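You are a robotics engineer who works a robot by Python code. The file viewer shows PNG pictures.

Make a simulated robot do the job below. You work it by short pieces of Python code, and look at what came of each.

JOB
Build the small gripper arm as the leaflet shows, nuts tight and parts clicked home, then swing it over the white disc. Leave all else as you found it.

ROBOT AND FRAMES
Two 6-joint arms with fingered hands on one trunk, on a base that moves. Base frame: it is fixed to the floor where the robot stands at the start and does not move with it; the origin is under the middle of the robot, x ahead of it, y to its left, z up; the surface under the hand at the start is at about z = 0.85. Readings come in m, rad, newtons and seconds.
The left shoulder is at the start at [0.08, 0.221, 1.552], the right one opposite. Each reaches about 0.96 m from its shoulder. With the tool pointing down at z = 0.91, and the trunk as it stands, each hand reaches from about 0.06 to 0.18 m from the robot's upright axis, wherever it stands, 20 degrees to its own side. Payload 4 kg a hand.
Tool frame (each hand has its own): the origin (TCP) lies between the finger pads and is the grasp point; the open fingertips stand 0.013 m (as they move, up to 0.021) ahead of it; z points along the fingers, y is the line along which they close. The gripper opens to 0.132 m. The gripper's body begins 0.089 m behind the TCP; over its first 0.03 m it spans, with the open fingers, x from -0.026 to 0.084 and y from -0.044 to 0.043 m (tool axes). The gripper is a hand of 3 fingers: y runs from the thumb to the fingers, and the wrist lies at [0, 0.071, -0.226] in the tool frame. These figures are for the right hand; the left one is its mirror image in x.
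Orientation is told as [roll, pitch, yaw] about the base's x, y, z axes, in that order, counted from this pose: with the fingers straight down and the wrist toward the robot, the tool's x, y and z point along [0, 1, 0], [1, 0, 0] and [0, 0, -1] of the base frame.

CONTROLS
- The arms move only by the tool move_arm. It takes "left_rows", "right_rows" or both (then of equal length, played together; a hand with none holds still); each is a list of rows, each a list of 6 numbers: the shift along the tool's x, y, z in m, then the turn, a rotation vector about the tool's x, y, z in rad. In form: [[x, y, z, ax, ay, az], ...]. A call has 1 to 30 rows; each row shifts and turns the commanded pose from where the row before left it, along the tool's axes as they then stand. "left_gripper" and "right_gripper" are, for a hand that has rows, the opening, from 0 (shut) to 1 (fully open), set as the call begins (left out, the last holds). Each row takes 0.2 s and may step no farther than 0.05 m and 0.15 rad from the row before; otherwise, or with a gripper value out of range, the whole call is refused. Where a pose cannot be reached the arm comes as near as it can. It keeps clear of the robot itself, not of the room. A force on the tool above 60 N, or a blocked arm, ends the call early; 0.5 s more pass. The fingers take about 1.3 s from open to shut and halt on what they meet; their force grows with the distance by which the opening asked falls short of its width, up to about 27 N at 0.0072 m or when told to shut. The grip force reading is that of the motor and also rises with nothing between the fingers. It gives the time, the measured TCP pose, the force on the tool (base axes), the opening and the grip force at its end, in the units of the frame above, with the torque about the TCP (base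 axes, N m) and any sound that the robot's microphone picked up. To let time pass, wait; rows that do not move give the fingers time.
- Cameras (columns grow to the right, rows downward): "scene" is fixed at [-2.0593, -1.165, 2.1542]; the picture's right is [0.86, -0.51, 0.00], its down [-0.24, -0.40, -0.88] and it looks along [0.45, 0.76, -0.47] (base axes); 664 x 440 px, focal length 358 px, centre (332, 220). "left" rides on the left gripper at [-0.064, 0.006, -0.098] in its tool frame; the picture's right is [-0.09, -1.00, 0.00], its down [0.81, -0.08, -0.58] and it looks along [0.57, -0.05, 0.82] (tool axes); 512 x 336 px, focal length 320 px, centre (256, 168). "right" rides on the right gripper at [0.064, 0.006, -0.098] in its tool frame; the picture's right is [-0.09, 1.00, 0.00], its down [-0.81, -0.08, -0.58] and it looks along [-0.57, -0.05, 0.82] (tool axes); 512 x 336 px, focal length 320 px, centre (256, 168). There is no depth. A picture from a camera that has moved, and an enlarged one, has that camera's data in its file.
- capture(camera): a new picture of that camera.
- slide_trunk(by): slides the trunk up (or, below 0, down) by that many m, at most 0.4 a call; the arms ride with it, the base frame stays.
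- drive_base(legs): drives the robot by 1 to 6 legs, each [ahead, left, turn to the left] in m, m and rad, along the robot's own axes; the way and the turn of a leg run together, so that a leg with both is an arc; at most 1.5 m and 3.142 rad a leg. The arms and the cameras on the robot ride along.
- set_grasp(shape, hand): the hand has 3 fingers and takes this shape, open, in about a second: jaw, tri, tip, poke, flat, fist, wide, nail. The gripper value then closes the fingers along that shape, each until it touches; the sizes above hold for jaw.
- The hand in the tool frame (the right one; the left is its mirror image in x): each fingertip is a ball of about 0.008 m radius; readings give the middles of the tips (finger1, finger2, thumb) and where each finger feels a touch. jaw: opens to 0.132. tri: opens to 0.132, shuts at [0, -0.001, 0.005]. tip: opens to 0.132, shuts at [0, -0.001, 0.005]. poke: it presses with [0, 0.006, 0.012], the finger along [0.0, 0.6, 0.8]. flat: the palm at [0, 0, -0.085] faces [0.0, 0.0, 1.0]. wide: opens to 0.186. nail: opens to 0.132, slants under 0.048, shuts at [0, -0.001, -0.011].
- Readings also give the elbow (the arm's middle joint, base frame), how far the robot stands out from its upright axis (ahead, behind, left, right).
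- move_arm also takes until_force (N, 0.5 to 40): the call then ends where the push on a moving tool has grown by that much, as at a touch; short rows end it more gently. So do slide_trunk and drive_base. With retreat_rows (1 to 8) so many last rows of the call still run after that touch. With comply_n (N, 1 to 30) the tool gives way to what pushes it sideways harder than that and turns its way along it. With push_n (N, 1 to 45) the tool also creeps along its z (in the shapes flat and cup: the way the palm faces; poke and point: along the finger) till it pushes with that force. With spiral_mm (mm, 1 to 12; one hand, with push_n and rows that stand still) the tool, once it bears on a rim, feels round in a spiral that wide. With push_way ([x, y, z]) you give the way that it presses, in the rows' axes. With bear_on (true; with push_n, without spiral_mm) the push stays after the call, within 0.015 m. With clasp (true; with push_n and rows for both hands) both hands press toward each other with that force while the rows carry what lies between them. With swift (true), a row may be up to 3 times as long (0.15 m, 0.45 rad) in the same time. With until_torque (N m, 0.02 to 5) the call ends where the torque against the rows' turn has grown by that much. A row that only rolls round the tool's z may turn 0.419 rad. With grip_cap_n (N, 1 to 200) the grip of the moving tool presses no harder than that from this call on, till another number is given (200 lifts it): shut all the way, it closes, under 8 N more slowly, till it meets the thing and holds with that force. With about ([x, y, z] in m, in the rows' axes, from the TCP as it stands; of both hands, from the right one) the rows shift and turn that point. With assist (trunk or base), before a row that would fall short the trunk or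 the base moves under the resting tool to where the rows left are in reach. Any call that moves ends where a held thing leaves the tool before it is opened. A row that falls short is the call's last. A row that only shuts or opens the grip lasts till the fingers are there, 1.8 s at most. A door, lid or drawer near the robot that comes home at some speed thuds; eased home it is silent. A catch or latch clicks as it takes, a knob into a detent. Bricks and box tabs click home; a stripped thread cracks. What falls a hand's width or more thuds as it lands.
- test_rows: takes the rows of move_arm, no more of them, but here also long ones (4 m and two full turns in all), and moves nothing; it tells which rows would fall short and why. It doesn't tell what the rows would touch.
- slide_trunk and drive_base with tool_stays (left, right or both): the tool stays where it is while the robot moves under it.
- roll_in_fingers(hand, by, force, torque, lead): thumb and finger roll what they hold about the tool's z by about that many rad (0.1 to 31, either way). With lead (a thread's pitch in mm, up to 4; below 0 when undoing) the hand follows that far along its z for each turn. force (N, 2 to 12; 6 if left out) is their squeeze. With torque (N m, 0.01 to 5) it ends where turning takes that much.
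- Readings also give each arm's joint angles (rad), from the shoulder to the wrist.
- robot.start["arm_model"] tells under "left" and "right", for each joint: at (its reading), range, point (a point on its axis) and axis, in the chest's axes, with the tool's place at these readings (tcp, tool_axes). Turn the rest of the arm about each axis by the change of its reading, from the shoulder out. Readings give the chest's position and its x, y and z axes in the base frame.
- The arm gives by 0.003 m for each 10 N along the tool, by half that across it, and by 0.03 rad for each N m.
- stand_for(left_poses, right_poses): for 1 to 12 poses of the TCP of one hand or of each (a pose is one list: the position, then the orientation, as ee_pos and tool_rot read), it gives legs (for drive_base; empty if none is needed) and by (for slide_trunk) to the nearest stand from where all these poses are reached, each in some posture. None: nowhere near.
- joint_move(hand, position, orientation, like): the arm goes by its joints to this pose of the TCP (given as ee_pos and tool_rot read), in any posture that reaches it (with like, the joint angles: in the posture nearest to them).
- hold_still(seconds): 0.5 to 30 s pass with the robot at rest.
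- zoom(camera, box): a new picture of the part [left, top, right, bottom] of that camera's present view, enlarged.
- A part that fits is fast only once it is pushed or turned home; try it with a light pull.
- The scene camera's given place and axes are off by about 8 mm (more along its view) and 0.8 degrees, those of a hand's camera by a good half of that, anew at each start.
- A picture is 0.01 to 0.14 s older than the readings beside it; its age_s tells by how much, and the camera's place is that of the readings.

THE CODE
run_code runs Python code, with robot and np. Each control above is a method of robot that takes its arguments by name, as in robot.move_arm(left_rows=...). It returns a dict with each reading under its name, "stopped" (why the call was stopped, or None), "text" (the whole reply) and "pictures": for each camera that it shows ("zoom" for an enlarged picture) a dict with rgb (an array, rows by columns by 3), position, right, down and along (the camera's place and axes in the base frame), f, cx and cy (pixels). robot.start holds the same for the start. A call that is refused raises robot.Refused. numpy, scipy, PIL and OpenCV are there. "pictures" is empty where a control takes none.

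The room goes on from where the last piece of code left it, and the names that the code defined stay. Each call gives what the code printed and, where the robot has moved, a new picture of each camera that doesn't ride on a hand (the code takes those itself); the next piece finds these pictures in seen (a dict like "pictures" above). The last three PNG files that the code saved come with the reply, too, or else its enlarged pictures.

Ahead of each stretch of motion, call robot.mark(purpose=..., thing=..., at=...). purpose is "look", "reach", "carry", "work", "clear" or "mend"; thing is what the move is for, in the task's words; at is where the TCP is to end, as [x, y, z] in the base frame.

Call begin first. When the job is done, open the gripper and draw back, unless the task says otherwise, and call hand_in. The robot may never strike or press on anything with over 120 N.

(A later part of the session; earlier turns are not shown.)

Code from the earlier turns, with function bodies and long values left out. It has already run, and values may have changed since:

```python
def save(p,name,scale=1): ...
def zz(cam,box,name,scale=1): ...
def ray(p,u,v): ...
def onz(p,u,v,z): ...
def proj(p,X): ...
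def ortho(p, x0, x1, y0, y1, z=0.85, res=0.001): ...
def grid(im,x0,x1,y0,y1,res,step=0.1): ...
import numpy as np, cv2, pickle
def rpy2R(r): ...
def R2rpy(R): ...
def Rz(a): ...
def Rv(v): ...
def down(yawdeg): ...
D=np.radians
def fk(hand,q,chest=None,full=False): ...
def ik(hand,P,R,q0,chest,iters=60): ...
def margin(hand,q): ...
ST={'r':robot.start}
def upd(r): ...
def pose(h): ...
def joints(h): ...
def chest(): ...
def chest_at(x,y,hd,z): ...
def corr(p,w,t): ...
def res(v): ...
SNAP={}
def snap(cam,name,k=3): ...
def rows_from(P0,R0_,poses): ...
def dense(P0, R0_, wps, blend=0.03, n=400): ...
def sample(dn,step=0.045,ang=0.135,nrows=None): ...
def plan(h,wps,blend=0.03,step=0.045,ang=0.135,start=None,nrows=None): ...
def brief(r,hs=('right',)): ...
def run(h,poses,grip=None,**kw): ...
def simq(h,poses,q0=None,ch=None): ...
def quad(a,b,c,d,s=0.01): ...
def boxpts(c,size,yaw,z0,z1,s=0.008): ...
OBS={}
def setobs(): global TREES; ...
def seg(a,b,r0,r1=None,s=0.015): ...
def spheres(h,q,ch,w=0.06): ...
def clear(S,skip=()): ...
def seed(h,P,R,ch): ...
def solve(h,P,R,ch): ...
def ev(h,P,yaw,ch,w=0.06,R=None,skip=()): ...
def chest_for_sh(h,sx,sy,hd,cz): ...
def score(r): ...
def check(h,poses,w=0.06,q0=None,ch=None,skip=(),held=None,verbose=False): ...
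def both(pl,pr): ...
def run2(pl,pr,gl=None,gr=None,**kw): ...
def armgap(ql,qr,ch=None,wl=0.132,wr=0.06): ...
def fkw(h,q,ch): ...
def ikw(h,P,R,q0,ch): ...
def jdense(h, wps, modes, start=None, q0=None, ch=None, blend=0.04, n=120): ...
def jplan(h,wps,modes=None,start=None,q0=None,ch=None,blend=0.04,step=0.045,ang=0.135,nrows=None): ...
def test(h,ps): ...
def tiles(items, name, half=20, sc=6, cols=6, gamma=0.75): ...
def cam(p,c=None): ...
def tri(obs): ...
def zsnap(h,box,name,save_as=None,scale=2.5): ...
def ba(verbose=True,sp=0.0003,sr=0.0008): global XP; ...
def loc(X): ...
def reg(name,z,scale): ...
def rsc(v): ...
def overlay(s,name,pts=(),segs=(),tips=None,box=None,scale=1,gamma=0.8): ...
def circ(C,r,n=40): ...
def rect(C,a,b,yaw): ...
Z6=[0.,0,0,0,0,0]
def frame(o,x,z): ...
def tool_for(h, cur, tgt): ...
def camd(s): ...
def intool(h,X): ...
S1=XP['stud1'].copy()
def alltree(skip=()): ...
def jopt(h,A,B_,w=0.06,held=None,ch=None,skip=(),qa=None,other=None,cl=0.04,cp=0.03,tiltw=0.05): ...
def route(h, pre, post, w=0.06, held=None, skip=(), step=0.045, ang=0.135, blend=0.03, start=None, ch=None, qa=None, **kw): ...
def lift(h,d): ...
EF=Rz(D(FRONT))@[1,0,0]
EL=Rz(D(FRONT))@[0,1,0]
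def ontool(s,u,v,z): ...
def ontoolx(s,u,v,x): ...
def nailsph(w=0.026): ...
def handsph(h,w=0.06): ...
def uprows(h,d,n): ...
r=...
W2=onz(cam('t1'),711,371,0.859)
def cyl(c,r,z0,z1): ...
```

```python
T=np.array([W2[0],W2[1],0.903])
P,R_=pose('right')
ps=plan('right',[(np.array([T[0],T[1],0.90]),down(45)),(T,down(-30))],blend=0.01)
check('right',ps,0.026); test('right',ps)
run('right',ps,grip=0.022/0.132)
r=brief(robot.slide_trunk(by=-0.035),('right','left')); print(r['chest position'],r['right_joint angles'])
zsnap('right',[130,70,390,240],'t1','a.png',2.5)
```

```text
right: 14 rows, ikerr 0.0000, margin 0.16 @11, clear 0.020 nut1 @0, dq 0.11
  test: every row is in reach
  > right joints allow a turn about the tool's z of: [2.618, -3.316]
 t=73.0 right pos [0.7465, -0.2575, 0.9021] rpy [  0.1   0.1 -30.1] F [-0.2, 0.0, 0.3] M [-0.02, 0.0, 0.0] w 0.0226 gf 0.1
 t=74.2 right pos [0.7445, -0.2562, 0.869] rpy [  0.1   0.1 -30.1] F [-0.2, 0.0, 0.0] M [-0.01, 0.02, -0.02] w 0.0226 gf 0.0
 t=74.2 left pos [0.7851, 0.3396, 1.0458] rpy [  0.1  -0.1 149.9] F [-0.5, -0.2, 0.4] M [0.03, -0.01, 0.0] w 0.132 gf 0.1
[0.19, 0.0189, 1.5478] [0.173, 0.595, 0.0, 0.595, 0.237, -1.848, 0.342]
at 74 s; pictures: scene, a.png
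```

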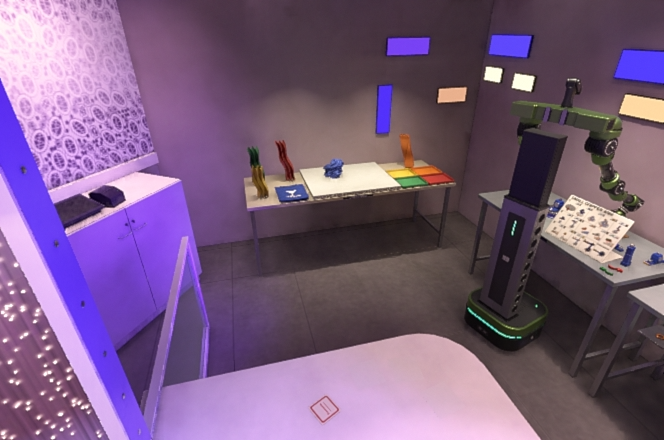

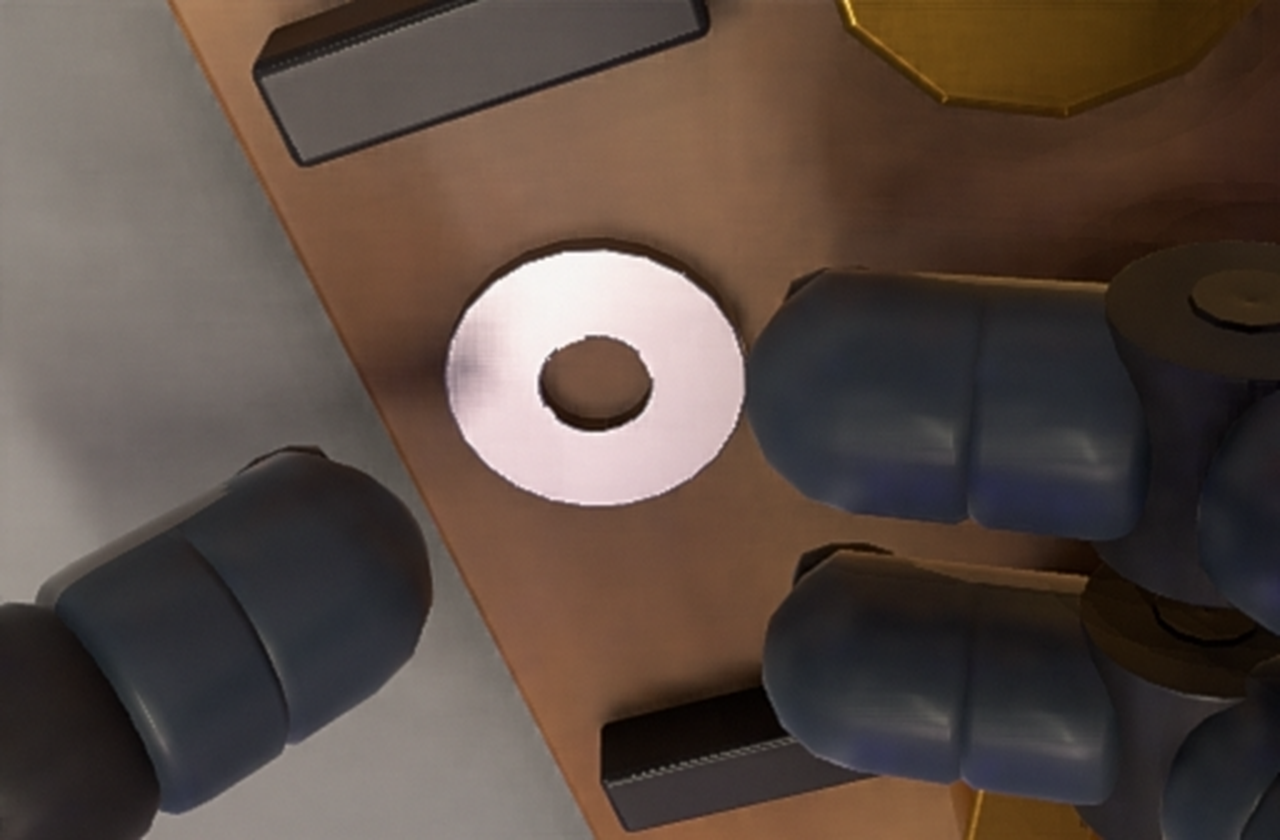

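```python
W=onz(cam('t1'),595,383,0.859); d=intool('right',W); print(W,d)
e1=ontool('t1',365,385,pose('right')[0][2]-0.857); e2=ontool('t1',590,830,pose('right')[0][2]-0.857); print('edge',e1,e2)
rows=[[d[0],d[1]+0.0028,0.003,0,0,0],[0,0,0.004,0,0,0],[0,0,0.003,0,0,0],Z6]
print(robot.test_rows(right_rows=rows+[[0,0,0.007,0,0,0]])['text'].split('\n')[0])
r=brief(robot.move_arm(right_rows=rows,right_gripper=0.019/0.132,until_force=3))
zsnap('right',[150,100,370,245],'t1','a.png',2.5)
```

```text
[ 0.7469 -0.2562  0.859 ] [0.0012 0.0021 0.01  ]
edge [ 0.0016 -0.0166  0.012 ] [-0.0522 -0.0042  0.012 ]
right hand would fall short: row 5 (row 5: the arm is stretched; short by 0.005 m and 0.0 rad; the last pose is in reach with the trunk moved by -0.05 m; with assist the robot looks for a place from which the rows are in reach)
  > right joints allow a turn about the tool's z of: [2.618, -0.175]
 t=75.3 right pos [0.7503, -0.2598, 0.8585] rpy [  0.1   0.1 -30.1] F [0.1, 0.2, 0.2] M [-0.02, -0.01, -0.02] w 0.0198 gf 0.0
at 75 s; pictures: scene, a.png
```

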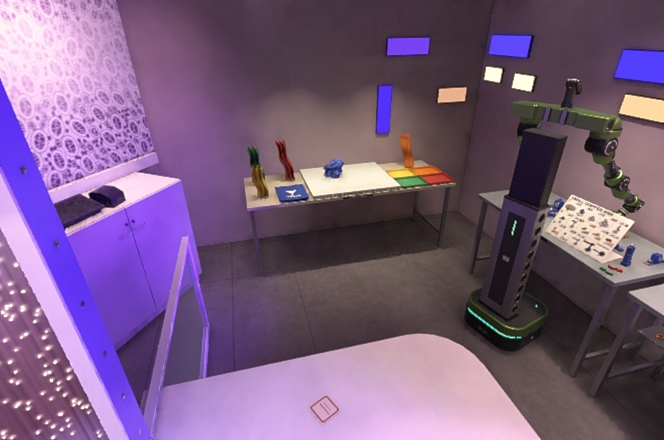

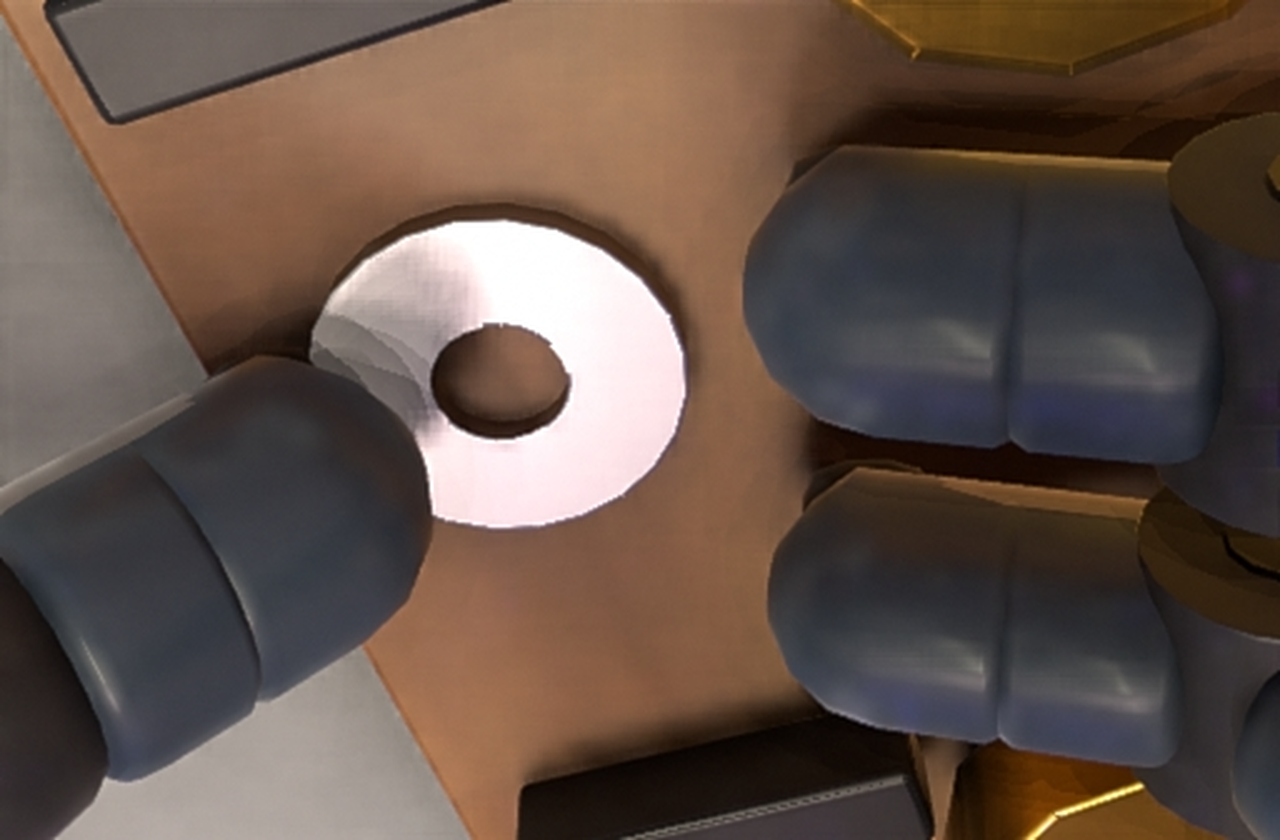

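```python
r=brief(robot.slide_trunk(by=-0.012,tool_stays='right')); print(r['right_joint angles'])
zsnap('right',[150,100,370,245],'t1','a.png',2.5)
def findhole(s,u,v,rad):
    # centre of the dark hole inside a bright washer, near (u,v)
    im=SNAP[s]['rgb'].astype(float); g=im[...,2]
    x0,y0=int(u-rad),int(v-rad); sub=g[y0:y0+2*rad,x0:x0+2*rad]
    th=(sub.max()+sub.min())/2; n,lab,stt,cen=cv2.connectedComponentsWithStats((sub<th).astype(np.uint8))
    i=min(range(1,n),key=lambda i:np.hypot(*(cen[i]-rad))+(1e3 if stt[i,4]<500 else 0)); return cen[i]+[x0+0.5,y0+0.5]
c=findhole('t1',500,381,110); W=onz(cam('t1'),*c,0.859); d=intool('right',W); print(c,d)
```

```text
t=76.4 right pos [0.7499, -0.2589, 0.8591] rpy [  0.1   0.1 -30.1] F [-0.3, -0.9, -0.6] M [-0.01, -0.01, -0.01] w 0.0198 gf 0.1
[0.175, 0.62, 0.0, 0.559, 0.236, -1.836, 0.337]
[475.9049 385.5888] [-0.0005 -0.0075  0.0001]
at 76 s; pictures: scene, a.png
```

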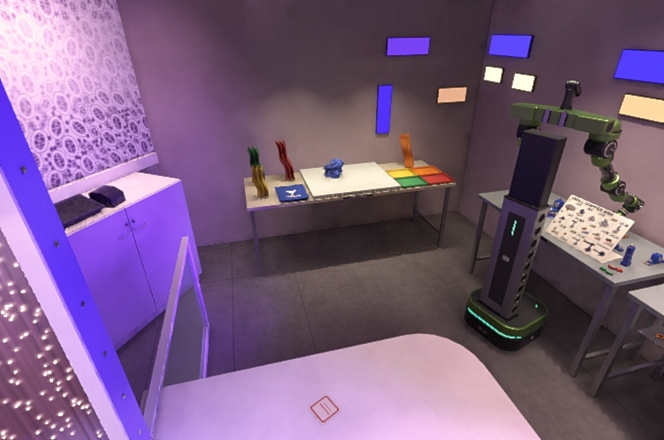

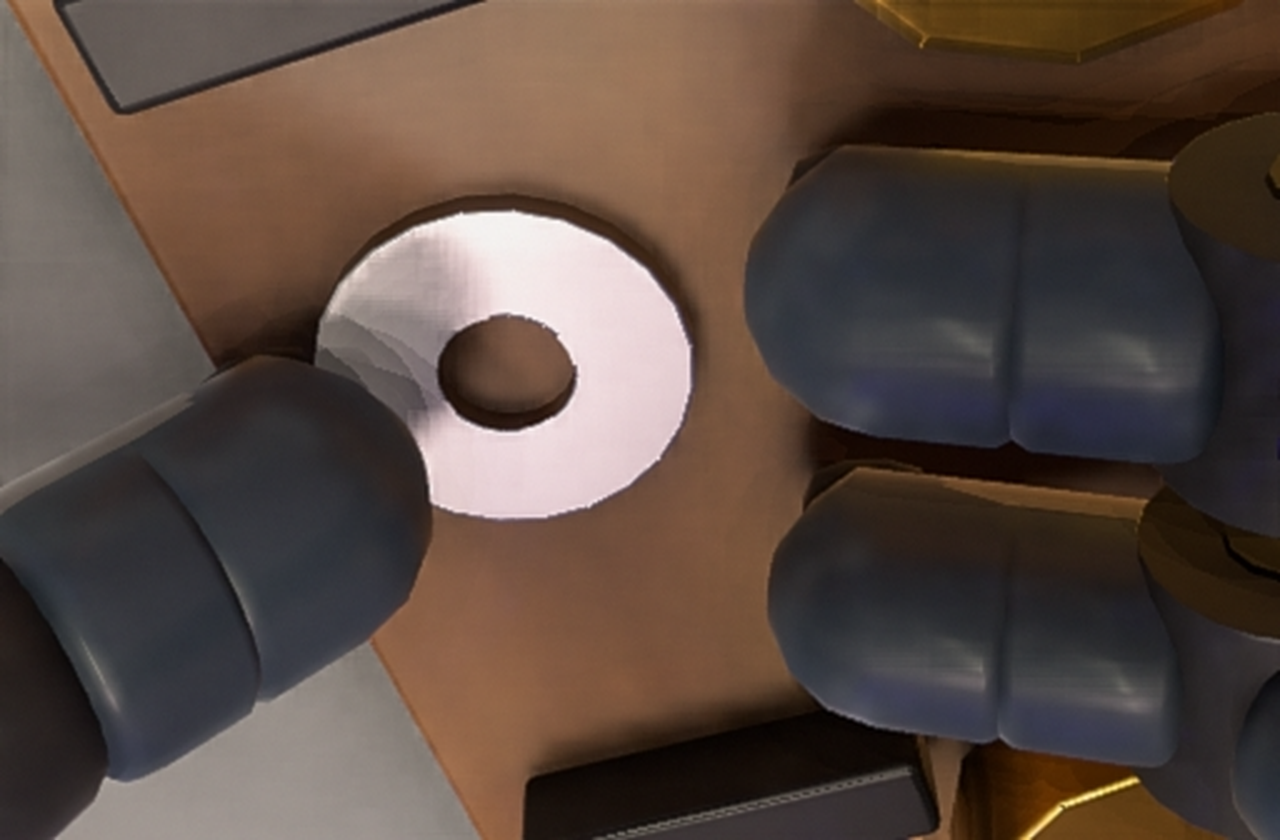

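```python
print(intool('right',onz(cam('t1'),507,372,0.859)))
r=brief(robot.move_arm(right_rows=[[0,-0.0023,0,0,0,0],Z6]))
r=brief(robot.move_arm(right_rows=[Z6]*7,push_n=3.5)); print(r['right_fingertips'])
zsnap('right',[150,100,370,245],'t1','a.png',2.5)
```

```text
[ 0.0004 -0.0054  0.0001]
  > right joints allow a turn about the tool's z of: [2.618, -3.316]
 t=77.4 right pos [0.7485, -0.2585, 0.8583] rpy [  0.1   0.1 -30.1] F [0.0, 0.4, -0.7] M [0.05, 0.01, 0.03] w 0.0198 gf 0.0
  > right joints allow a turn about the tool's z of: [2.618, -3.316]
 t=79.1 right pos [0.748, -0.2568, 0.8552] rpy [  0.1   0.2 -30.1] F [-1.1, 1.1, 5.6] M [0.0, 0.04, 0.05] w 0.0204 gf 0.1
    {'right_mean force': [-0.95, 0.13, 2.18], 'right_touch': [None, None, [-0.0007, -0.0173, -0.0017]]}
[[0.0126, 0.018, -0.0109], [-0.0117, 0.0181, -0.0108], [0.0003, -0.0187, -0.0126]]
at 79 s; pictures: scene, a.png
```

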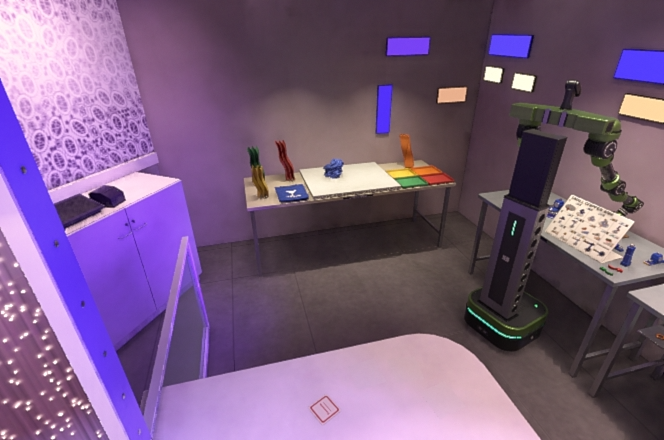

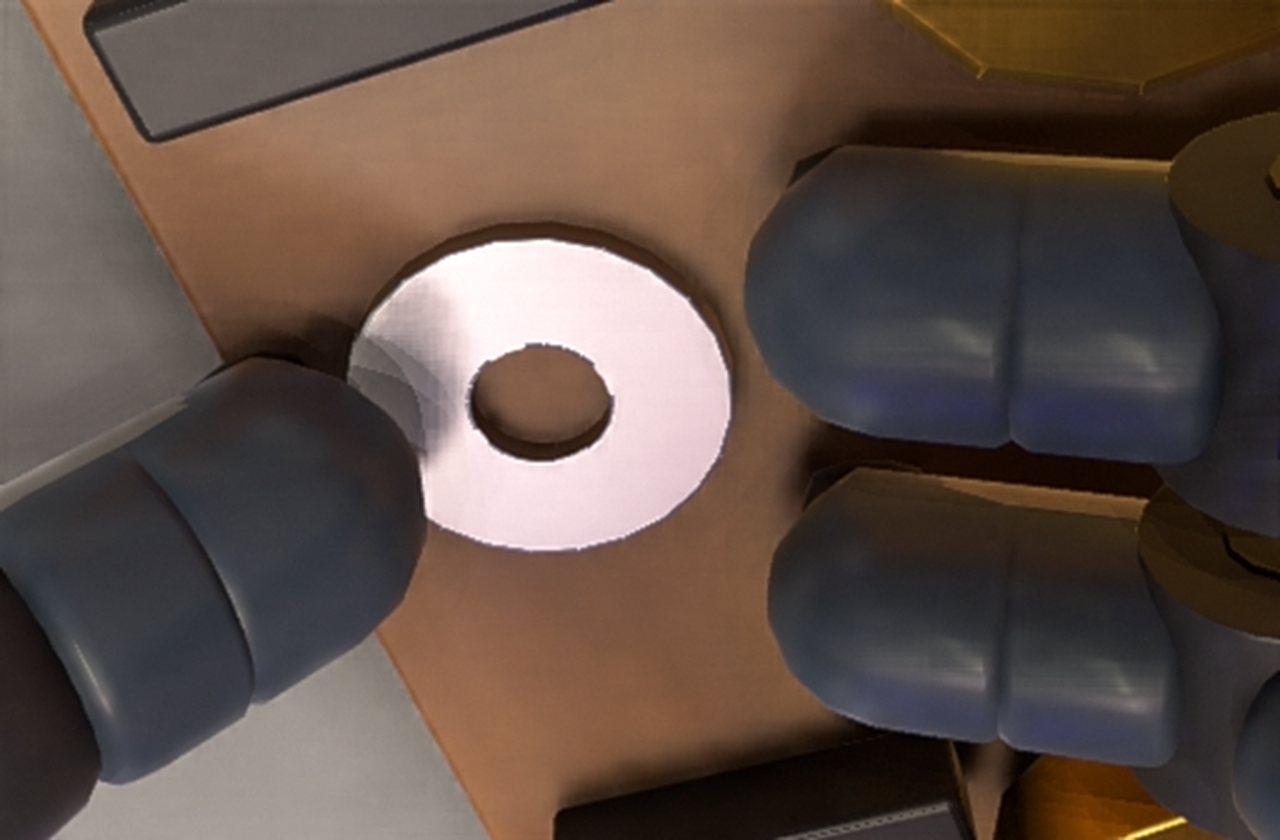

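```python
print(joints('right'))
for a in [1,1.5,2,3]:
    print(a,robot.test_rows(right_rows=[[0,0,0.001,D(a),0,0]])['text'].split('\n')[0])
print('finger2 nail',[ontoolx('t1',u,v,-0.008) for u,v in [(805,500),(830,470),(915,465)]])
print('thumb nail',[ontoolx('t1',u,v,0.004) for u,v in [(300,362),(270,353),(205,378)]])
```

```text
[ 0.173  0.627  0.     0.532  0.236 -1.819  0.333]
1 every row is in reach
1.5 every row is in reach
2 every row is in reach
3 every row is in reach
finger2 nail [array([-0.008 ,  0.0147, -0.0049]), array([-0.008 ,  0.0165, -0.0021]), array([-0.008 ,  0.022 , -0.0022])]
thumb nail [array([ 0.004 , -0.0159, -0.0026]), array([ 0.004 , -0.018 , -0.0013]), array([ 0.004 , -0.0217, -0.0035])]
at 79 s; pictures: scene
```

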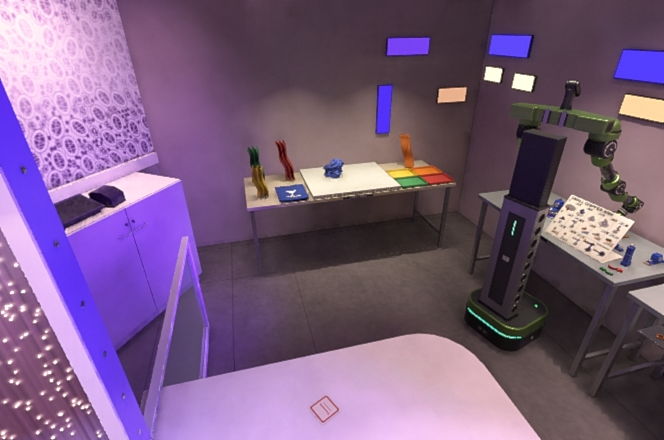

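```python
r=brief(robot.move_arm(right_rows=[[0,0,0,D(1),0,0]]*2+[Z6]*4,about=[0,-0.0173,-0.0017],push_n=3.5)); print(r['right_fingertips'])
zsnap('right',[150,100,370,245],'t1','a.png',2.5)
```

```text
> right joints allow a turn about the tool's z of: [2.618, -0.175]
 t=80.8 right pos [0.7488, -0.2581, 0.8571] rpy [ -0.1   1.9 -30.2] F [-1.1, -0.6, 2.6] M [0.01, 0.01, 0.02] w 0.0189 gf 0.1
    {'right_mean force': [-0.96, 0.19, 4.05], 'right_touch': [None, None, [-0.0003, -0.0169, -0.0007]]}
[[0.0126, 0.018, -0.0109], [-0.0117, 0.0181, -0.0108], [0.0003, -0.0194, -0.0111]]
at 81 s; pictures: scene, a.png
```

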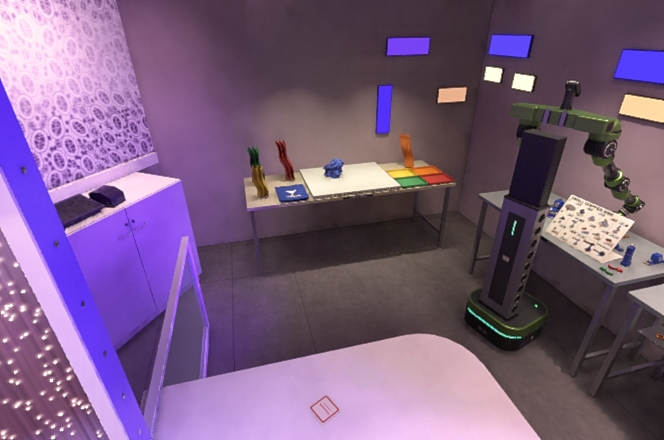

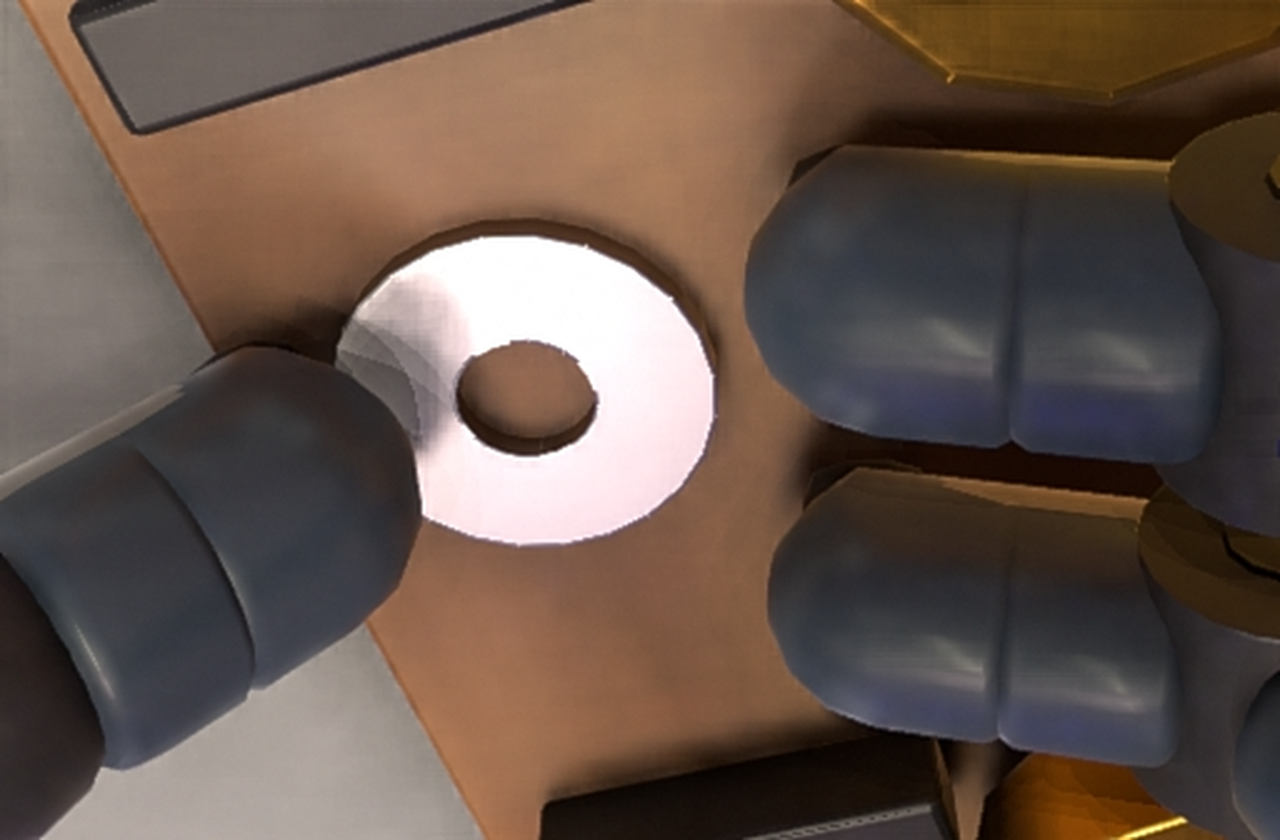

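```python
print(joints('right'))
for a in [1,1.5,2,3]:
    print(a,robot.test_rows(right_rows=[[0,0,0.0015,D(a),0,0]])['text'].split('\n')[0])
```

```text
[ 0.176  0.703  0.     0.38   0.239 -1.778  0.314]
1 every row is in reach
1.5 every row is in reach
2 every row is in reach
3 every row is in reach
at 81 s; pictures: scene
```

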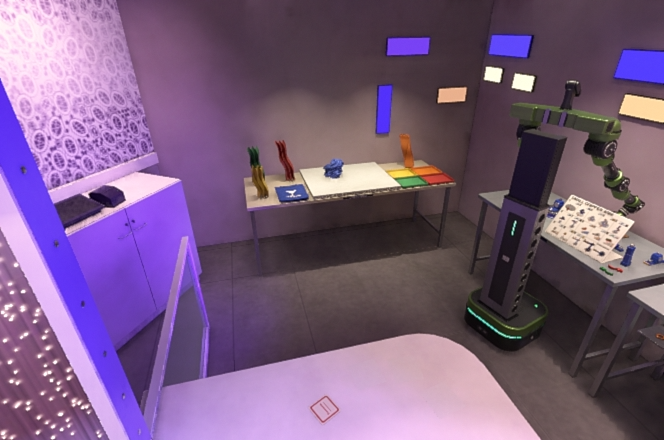

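```python
r=brief(robot.slide_trunk(by=-0.012,tool_stays='right')); print(r['right_joint angles'])
r=brief(robot.move_arm(right_rows=[[0,0,0,D(1),0,0]]*2+[Z6]*4,about=[0,-0.0173,-0.001],push_n=4)); print(r['right_fingertips'])
zsnap('right',[150,100,370,245],'t1','a.png',2.5)
```

```text
t=81.8 right pos [0.7481, -0.2564, 0.8561] rpy [  0.1   1.9 -30. ] F [-0.1, 0.2, 0.5] M [-0.01, 0.03, -0.02] w 0.0196 gf 0.0
[0.176, 0.625, 0.0, 0.569, 0.244, -1.881, 0.342]
  > right joints allow a turn about the tool's z of: [2.618, -0.175]
 t=83.2 right pos [0.7473, -0.2581, 0.8562] rpy [ -0.1   3.8 -30.1] F [-1.0, -0.3, 4.6] M [-0.03, -0.08, -0.03] w 0.0183 gf 0.0
    {'right_mean force': [-1.35, -0.66, 5.78], 'right_touch': [[0.0122, 0.0171, -0.0029], [-0.0123, 0.0185, -0.0032], None]}
[[0.0123, 0.0172, -0.0112], [-0.0112, 0.0166, -0.0107], [-0.0001, -0.0182, -0.0121]]
at 83 s; pictures: scene, a.png
```

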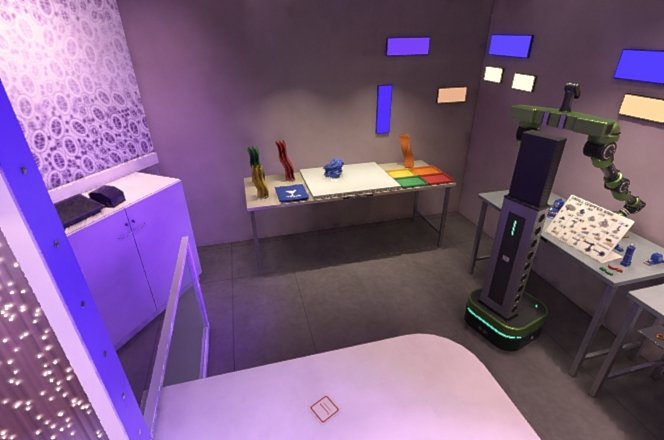

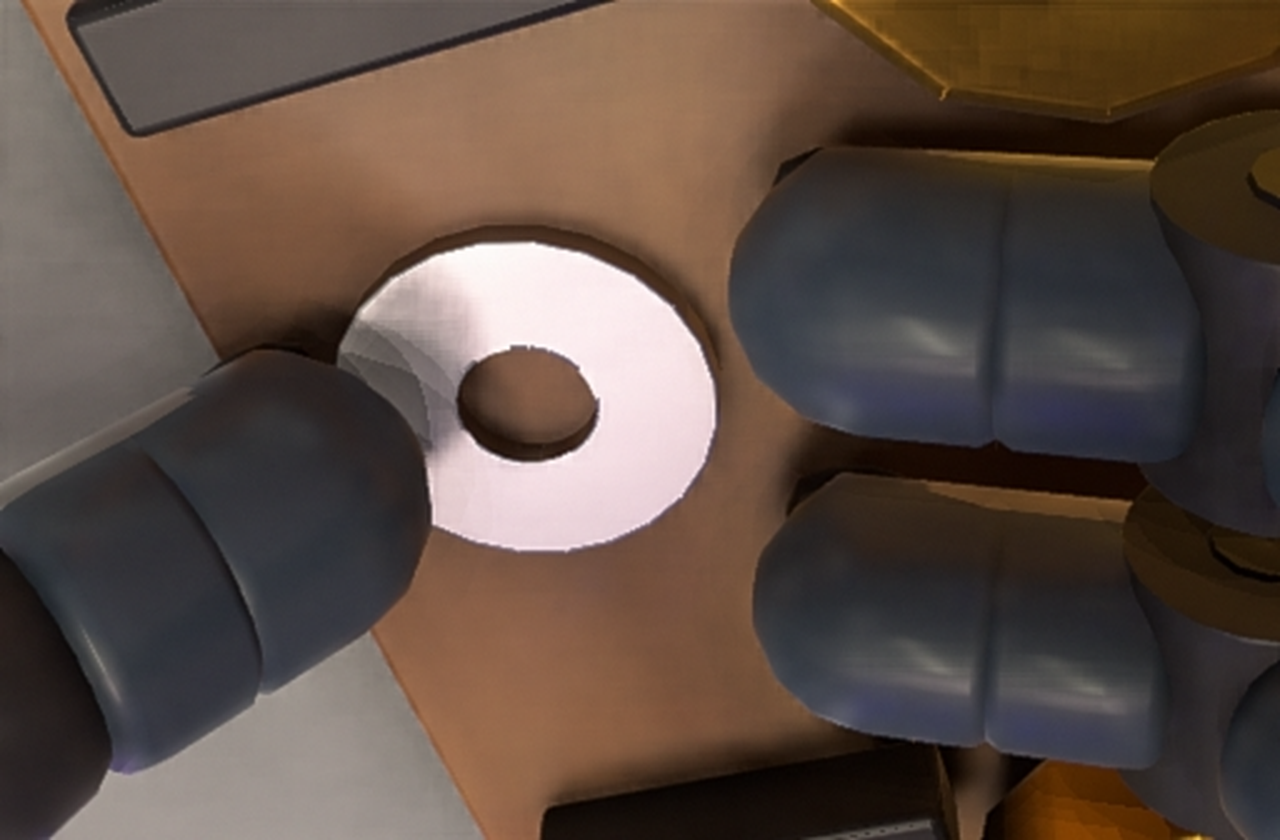

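```python
r=brief(robot.move_arm(right_rows=[Z6]*2,push_n=3,right_gripper=0.0,grip_cap_n=5))
zsnap('right',[150,100,370,245],'t1','a.png',2.5); print(r['right_fingertips'])
```

```text
> right joints allow a turn about the tool's z of: [2.618, -3.316]
 t=84.6 right pos [0.7473, -0.2578, 0.8566] rpy [ -0.1   3.8 -30.1] F [0.9, -0.6, 1.8] M [0.03, 0.0, -0.01] w 0.0094 gf 5.5
    {'right_mean force': [0.75, -0.19, 2.14], 'right_touch': [[0.0076, 0.0091, -0.0029], [-0.0077, 0.0075, -0.0026], [-0.0028, -0.0121, -0.0018]]}
[[0.0125, 0.0126, -0.0108], [-0.0118, 0.0134, -0.0116], [0.0001, -0.0137, -0.0123]]
at 85 s; pictures: scene, a.png
```

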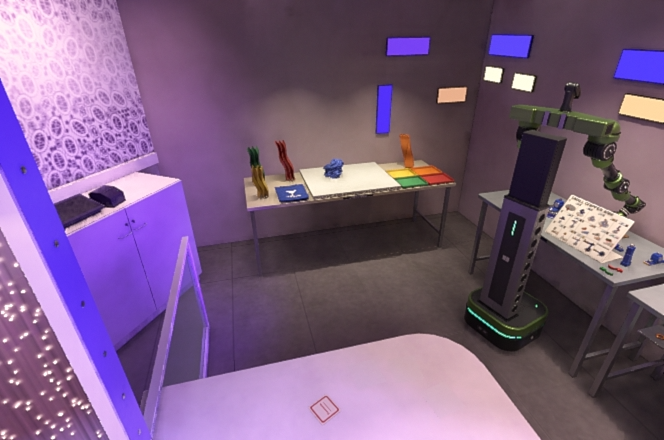

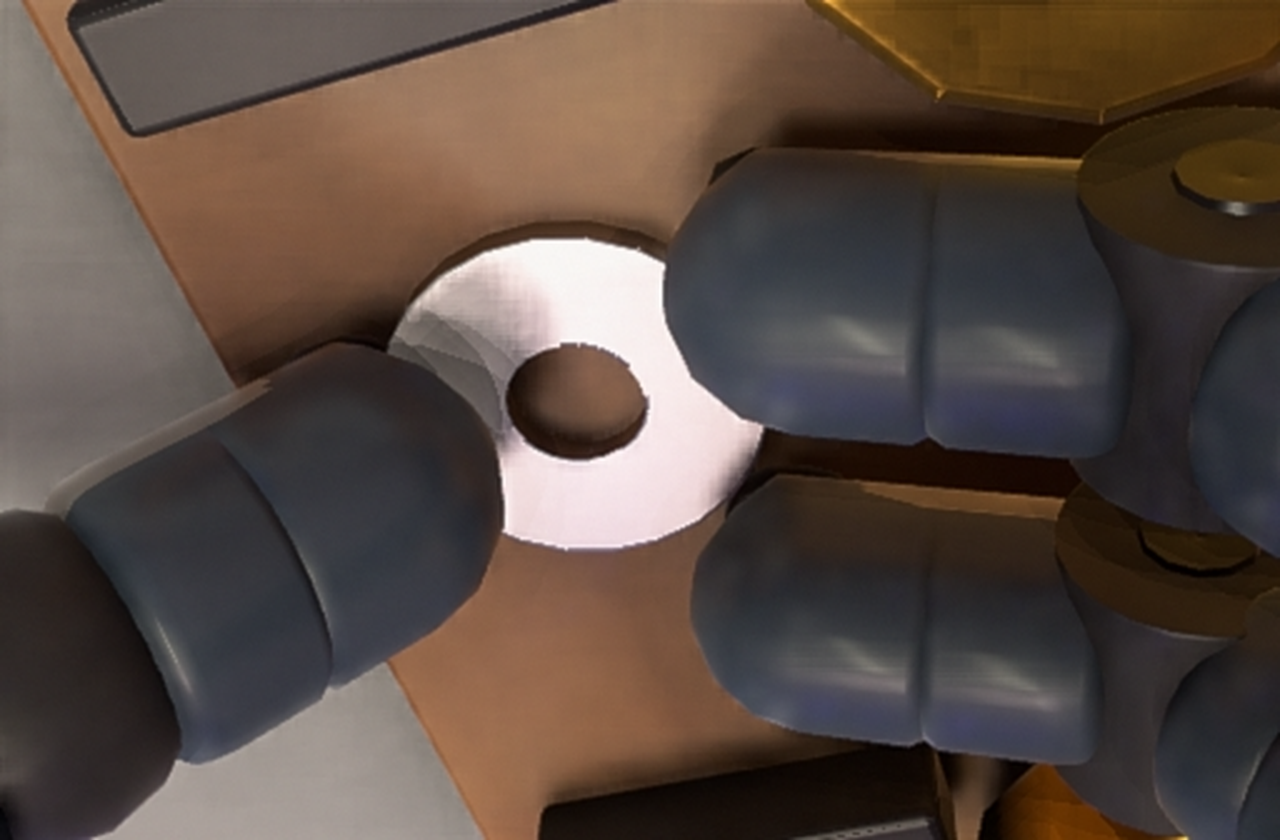

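```python
robot.mark(purpose='carry',thing='washer onto the far stud',at=[S1[0],S1[1],0.90])
r=brief(robot.slide_trunk(by=ST['r']['trunk travel left (down, up)'][1]-0.004)); print(r['chest position'])
zsnap('right',[150,100,370,245],'t1','a.png',2.5)
for yw in [-106,-100,-95,-90,-85]:
    for z in [0.9,0.93]:
        q=ev('right',(S1[0],S1[1],z),yw,chest(),0.012,skip=('tt',)); print(yw,z,None if q is None else (round(q[0],2),q[1],q[2][3]))
```

```text
t=86.0 right pos [0.7484, -0.258, 0.9156] rpy [  0.1   3.9 -30.2] F [0.4, 0.2, 0.1] M [0.01, 0.0, -0.01] w 0.0094 gf 4.8
    {'right_touch': [[0.0068, 0.0082, -0.0031], [-0.0072, 0.0075, -0.0028], [-0.0041, -0.0124, -0.0014]]}
[0.1921, 0.0185, 1.5847]
-106 0.9 (np.float64(0.78), (np.float64(0.014000878972775712), 'shoulder'), np.float64(0.8160171305733684))
-106 0.93 (np.float64(0.93), (np.float64(0.014050988005031718), 'shoulder'), np.float64(0.9771090380495471))
-100 0.9 (np.float64(0.74), (np.float64(0.017589660257706294), 'shoulder'), np.float64(0.774422026212315))
-100 0.93 (np.float64(0.91), (np.float64(0.01766843968763426), 'shoulder'), np.float64(0.9433984815173448))
-95 0.9 (np.float64(0.7), (np.float64(0.018667701659858284), 'shoulder'), np.float64(0.7340770396190971))
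-95 0.93 (np.float64(0.88), (np.float64(0.01919799528025873), 'shoulder'), np.float64(0.9116440610994012))
-90 0.9 (np.float64(0.65), (np.float64(0.015184460621076243), 'shoulder'), np.float64(0.6876365456315063))
-90 0.93 (np.float64(0.84), (np.float64(0.018940284021319947), 'shoulder'), np.float64(0.8763600056793818))
-85 0.9 (np.float64(0.6), (np.float64(0.011723242273675598), 'shoulder'), np.float64(0.6334397764384966))
-85 0.93 (np.float64(0.8), (np.float64(0.016621791788341604), 'shoulder'), np.float64(0.8372940372831296))
at 86 s; pictures: scene, a.png
```

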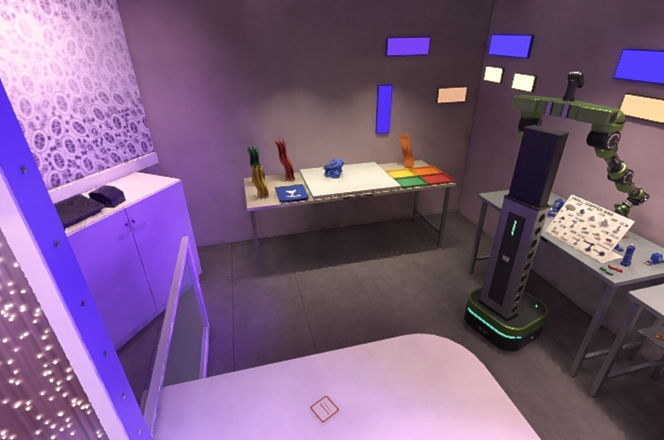

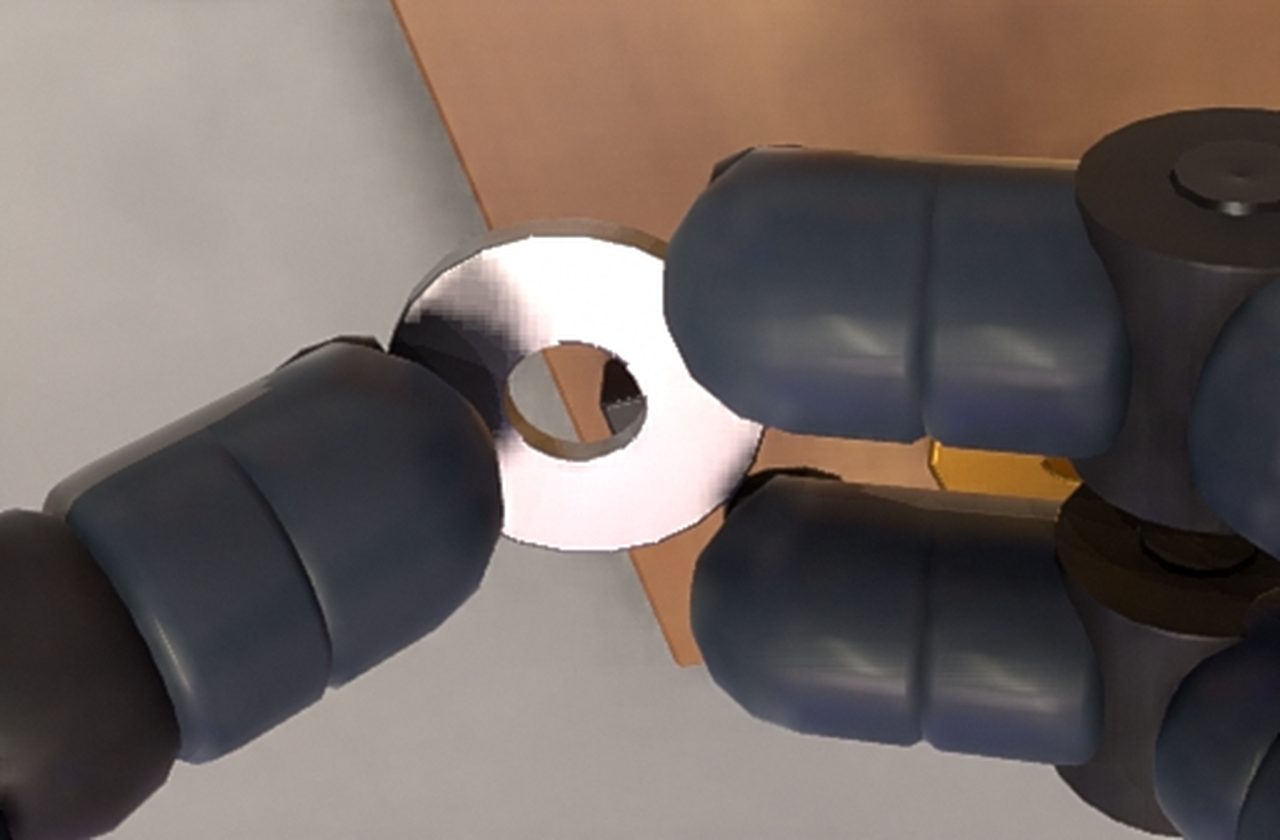

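```python
Rs=down(-95)@Rv([D(3),0,0]); H1=np.array([S1[0],S1[1],0.924])+Rs[:,1]*0.0012
ps=route('right',[lift('right',0.005)],[(H1+[0,0,0.02]-0.008*EL-0.02*EF,Rs),(H1+[0,0,0.012],Rs),(H1,Rs)],w=0.012,blend=0.012,step=0.03,ang=0.1)
check('right',ps,0.012,verbose=True); test('right',ps)
```

```text
0 [ 0.7515 -0.244   0.9179] [ 0.16  0.64  0.    0.54  0.3  -1.88  0.41] m0.13 c0.044 nut1 e0.0000
1 [ 0.7569 -0.2159  0.9143] [ 0.11  0.61  0.    0.6   0.37 -1.84  0.54] m0.17 c0.042 nut1 e0.0000
2 [ 0.7613 -0.187   0.9134] [ 0.07  0.58  0.    0.65  0.45 -1.8   0.68] m0.21 c0.035 palm e0.0000
3 [ 0.7646 -0.1577  0.9147] [ 0.02  0.55  0.    0.7   0.51 -1.75  0.81] m0.26 c0.029 palm e0.0000
4 [ 0.7668 -0.1284  0.9176] [-0.03  0.53  0.    0.75  0.57 -1.7   0.94] m0.31 c0.032 palm e0.0000
5 [ 0.7679 -0.0992  0.9215] [-0.08  0.51  0.    0.79  0.62 -1.65  1.07] m0.36 c0.036 palm e0.0000
6 [ 0.768  -0.0701  0.926 ] [-0.12  0.5   0.    0.83  0.67 -1.59  1.2 ] m0.42 c0.041 palm e0.0000
7 [ 0.7671 -0.041   0.9305] [-0.17  0.48  0.    0.88  0.7  -1.52  1.33] m0.49 c0.048 palm e0.0000
8 [ 0.7652 -0.012   0.9348] [-0.23  0.46  0.    0.92  0.72 -1.44  1.46] m0.57 c0.048 tt e0.0000
9 [0.7624 0.016  0.9383] [-0.28  0.44  0.    0.95  0.73 -1.36  1.58] m0.65 c0.047 tt e0.0000
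10 [0.7589 0.0426 0.9412] [-0.33  0.43  0.    0.99  0.73 -1.27  1.69] m0.74 c0.041 leaflet e0.0000
11 [0.7549 0.0682 0.9432] [-0.37  0.41  0.    1.02  0.73 -1.17  1.81] m0.83 c0.029 tt e0.0000
12 [0.752  0.0913 0.9355] [-0.42  0.43  0.    0.97  0.73 -1.1   1.83] m0.91 c0.020 tt e0.0000
13 [0.7516 0.0958 0.9239] [-0.43  0.45  0.    0.9   0.75 -1.06  1.8 ] m0.87 c0.010 tt e0.0000
right: 14 rows, ikerr 0.0000, margin 0.13 @0, clear 0.010 tt @13, dq 0.16
  test: every row is in reach
at 86 s; pictures: scene
```

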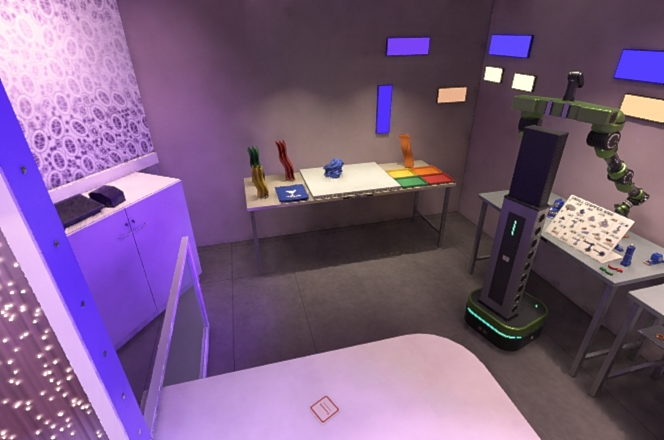

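```python
run('right',ps)
zsnap('right',[190,105,330,197],'t1','a.png',2.5)
zsnap('left',[280,215,360,275],'t2','b.png',2.0)
```

```text
> right joints allow a turn about the tool's z of: [0.873, -0.698]
 t=89.9 right pos [0.7487, 0.0972, 0.9264] rpy [  0.    3.1 -95.1] F [0.0, -0.5, 0.8] M [0.01, 0.05, -0.01] w 0.009 gf 5.0
    {'right_touch': [[0.0071, 0.0086, -0.0032], [-0.007, 0.0079, -0.0035], [-0.0019, -0.0123, -0.0023]]}
at 90 s; pictures: scene, a.png, b.png
```

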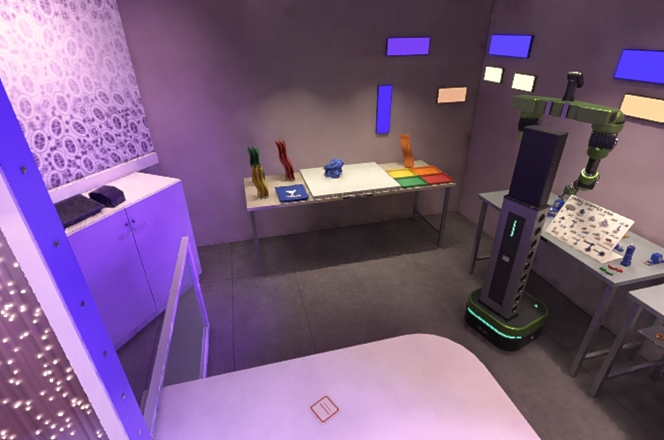

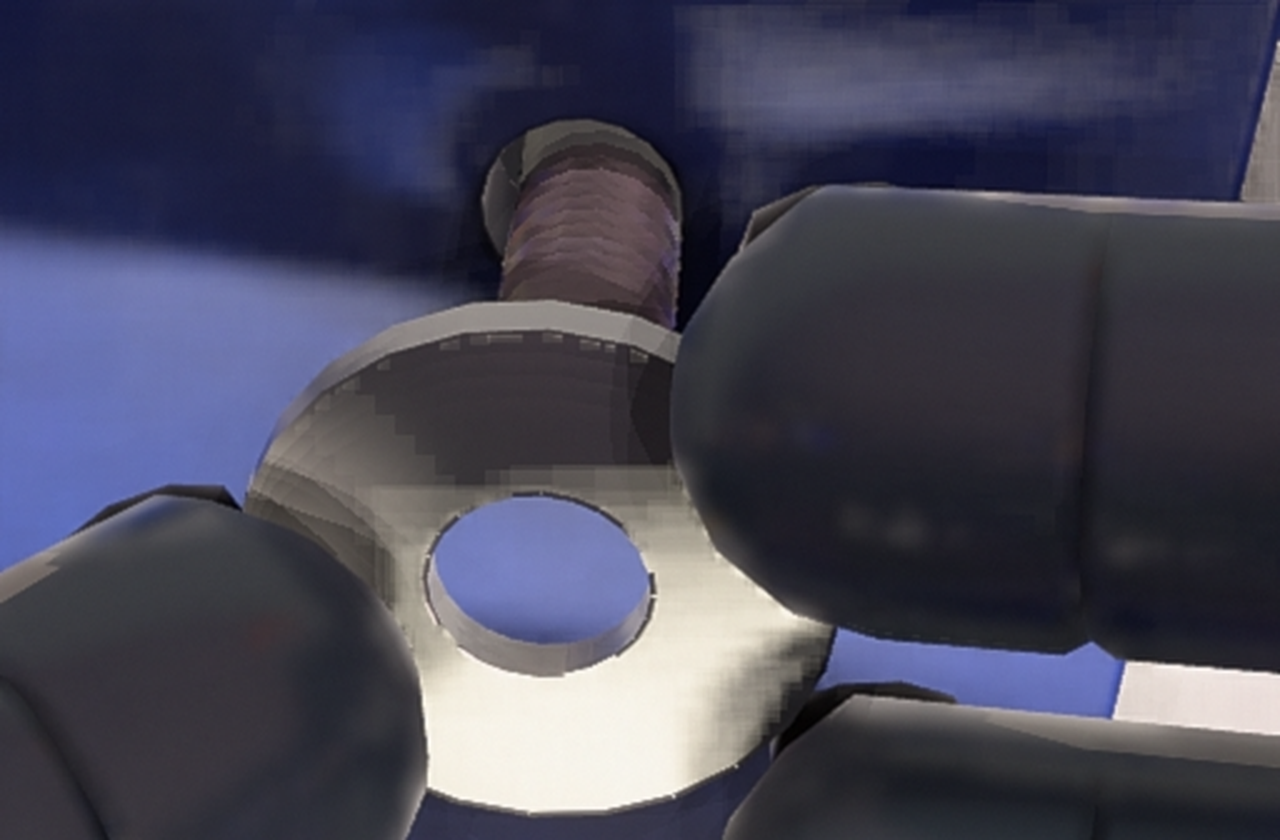

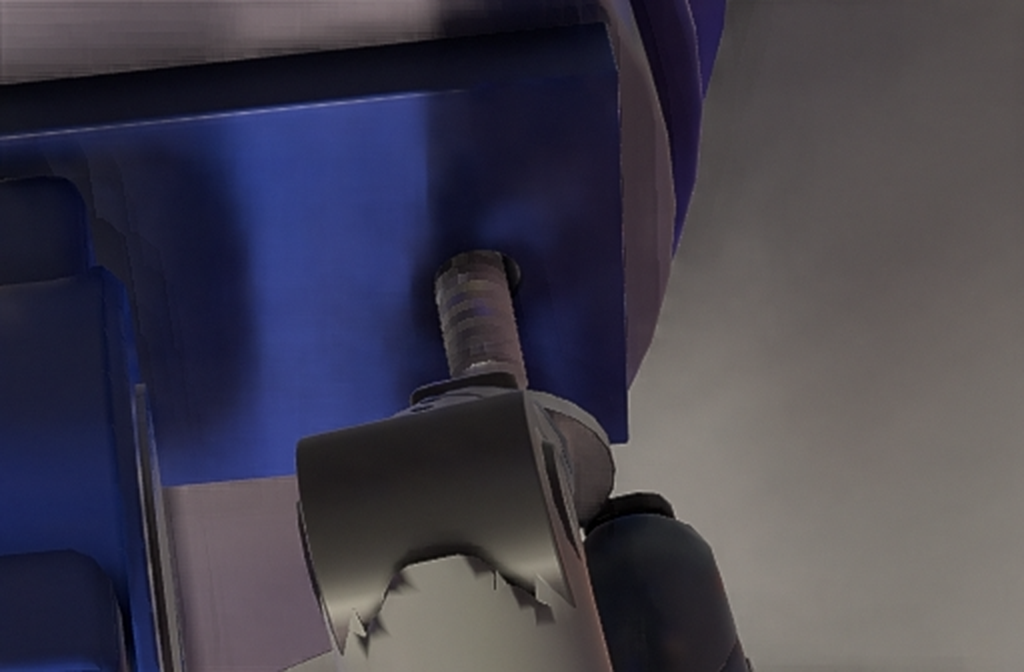

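```python
hw=ontool('t1',540,583,-0.0032); st=onz(cam('t1'),597,222,0.9018); P,R_=pose('right'); print(hw,st,S1)
d=st-(P+R_@hw); d[2]=0; print(d)
dz=(P+R_@hw)[2]-0.002-S1[2]; print('gap',dz)
ps=[(P+d+[0,0,-0.002],R_),(P+d+[0,0,-(dz-0.0022)],R_),(P+d+[0,0,-(dz-0.0022)],R_)]
run('right',ps)
zsnap('right',[205,125,315,197],'t1','a.png',2.5)
```

```text
[ 0.0039 -0.0004 -0.0032] [0.753  0.0963 0.9018] [0.7517 0.097  0.9176]
[ 0.0004 -0.0007  0.    ]
gap 0.010007323339842555
  > right joints allow a turn about the tool's z of: [0.873, -0.524]
 t=90.9 right pos [0.7498, 0.0945, 0.9172] rpy [  0.    3.1 -95.1] F [-0.7, 0.8, 1.2] M [-0.02, -0.03, 0.0] w 0.009 gf 4.9
    {'right_touch': [[0.0074, 0.0085, -0.003], [-0.0071, 0.008, -0.0036], [-0.0024, -0.012, -0.002]]}
at 91 s; pictures: scene, a.png
```

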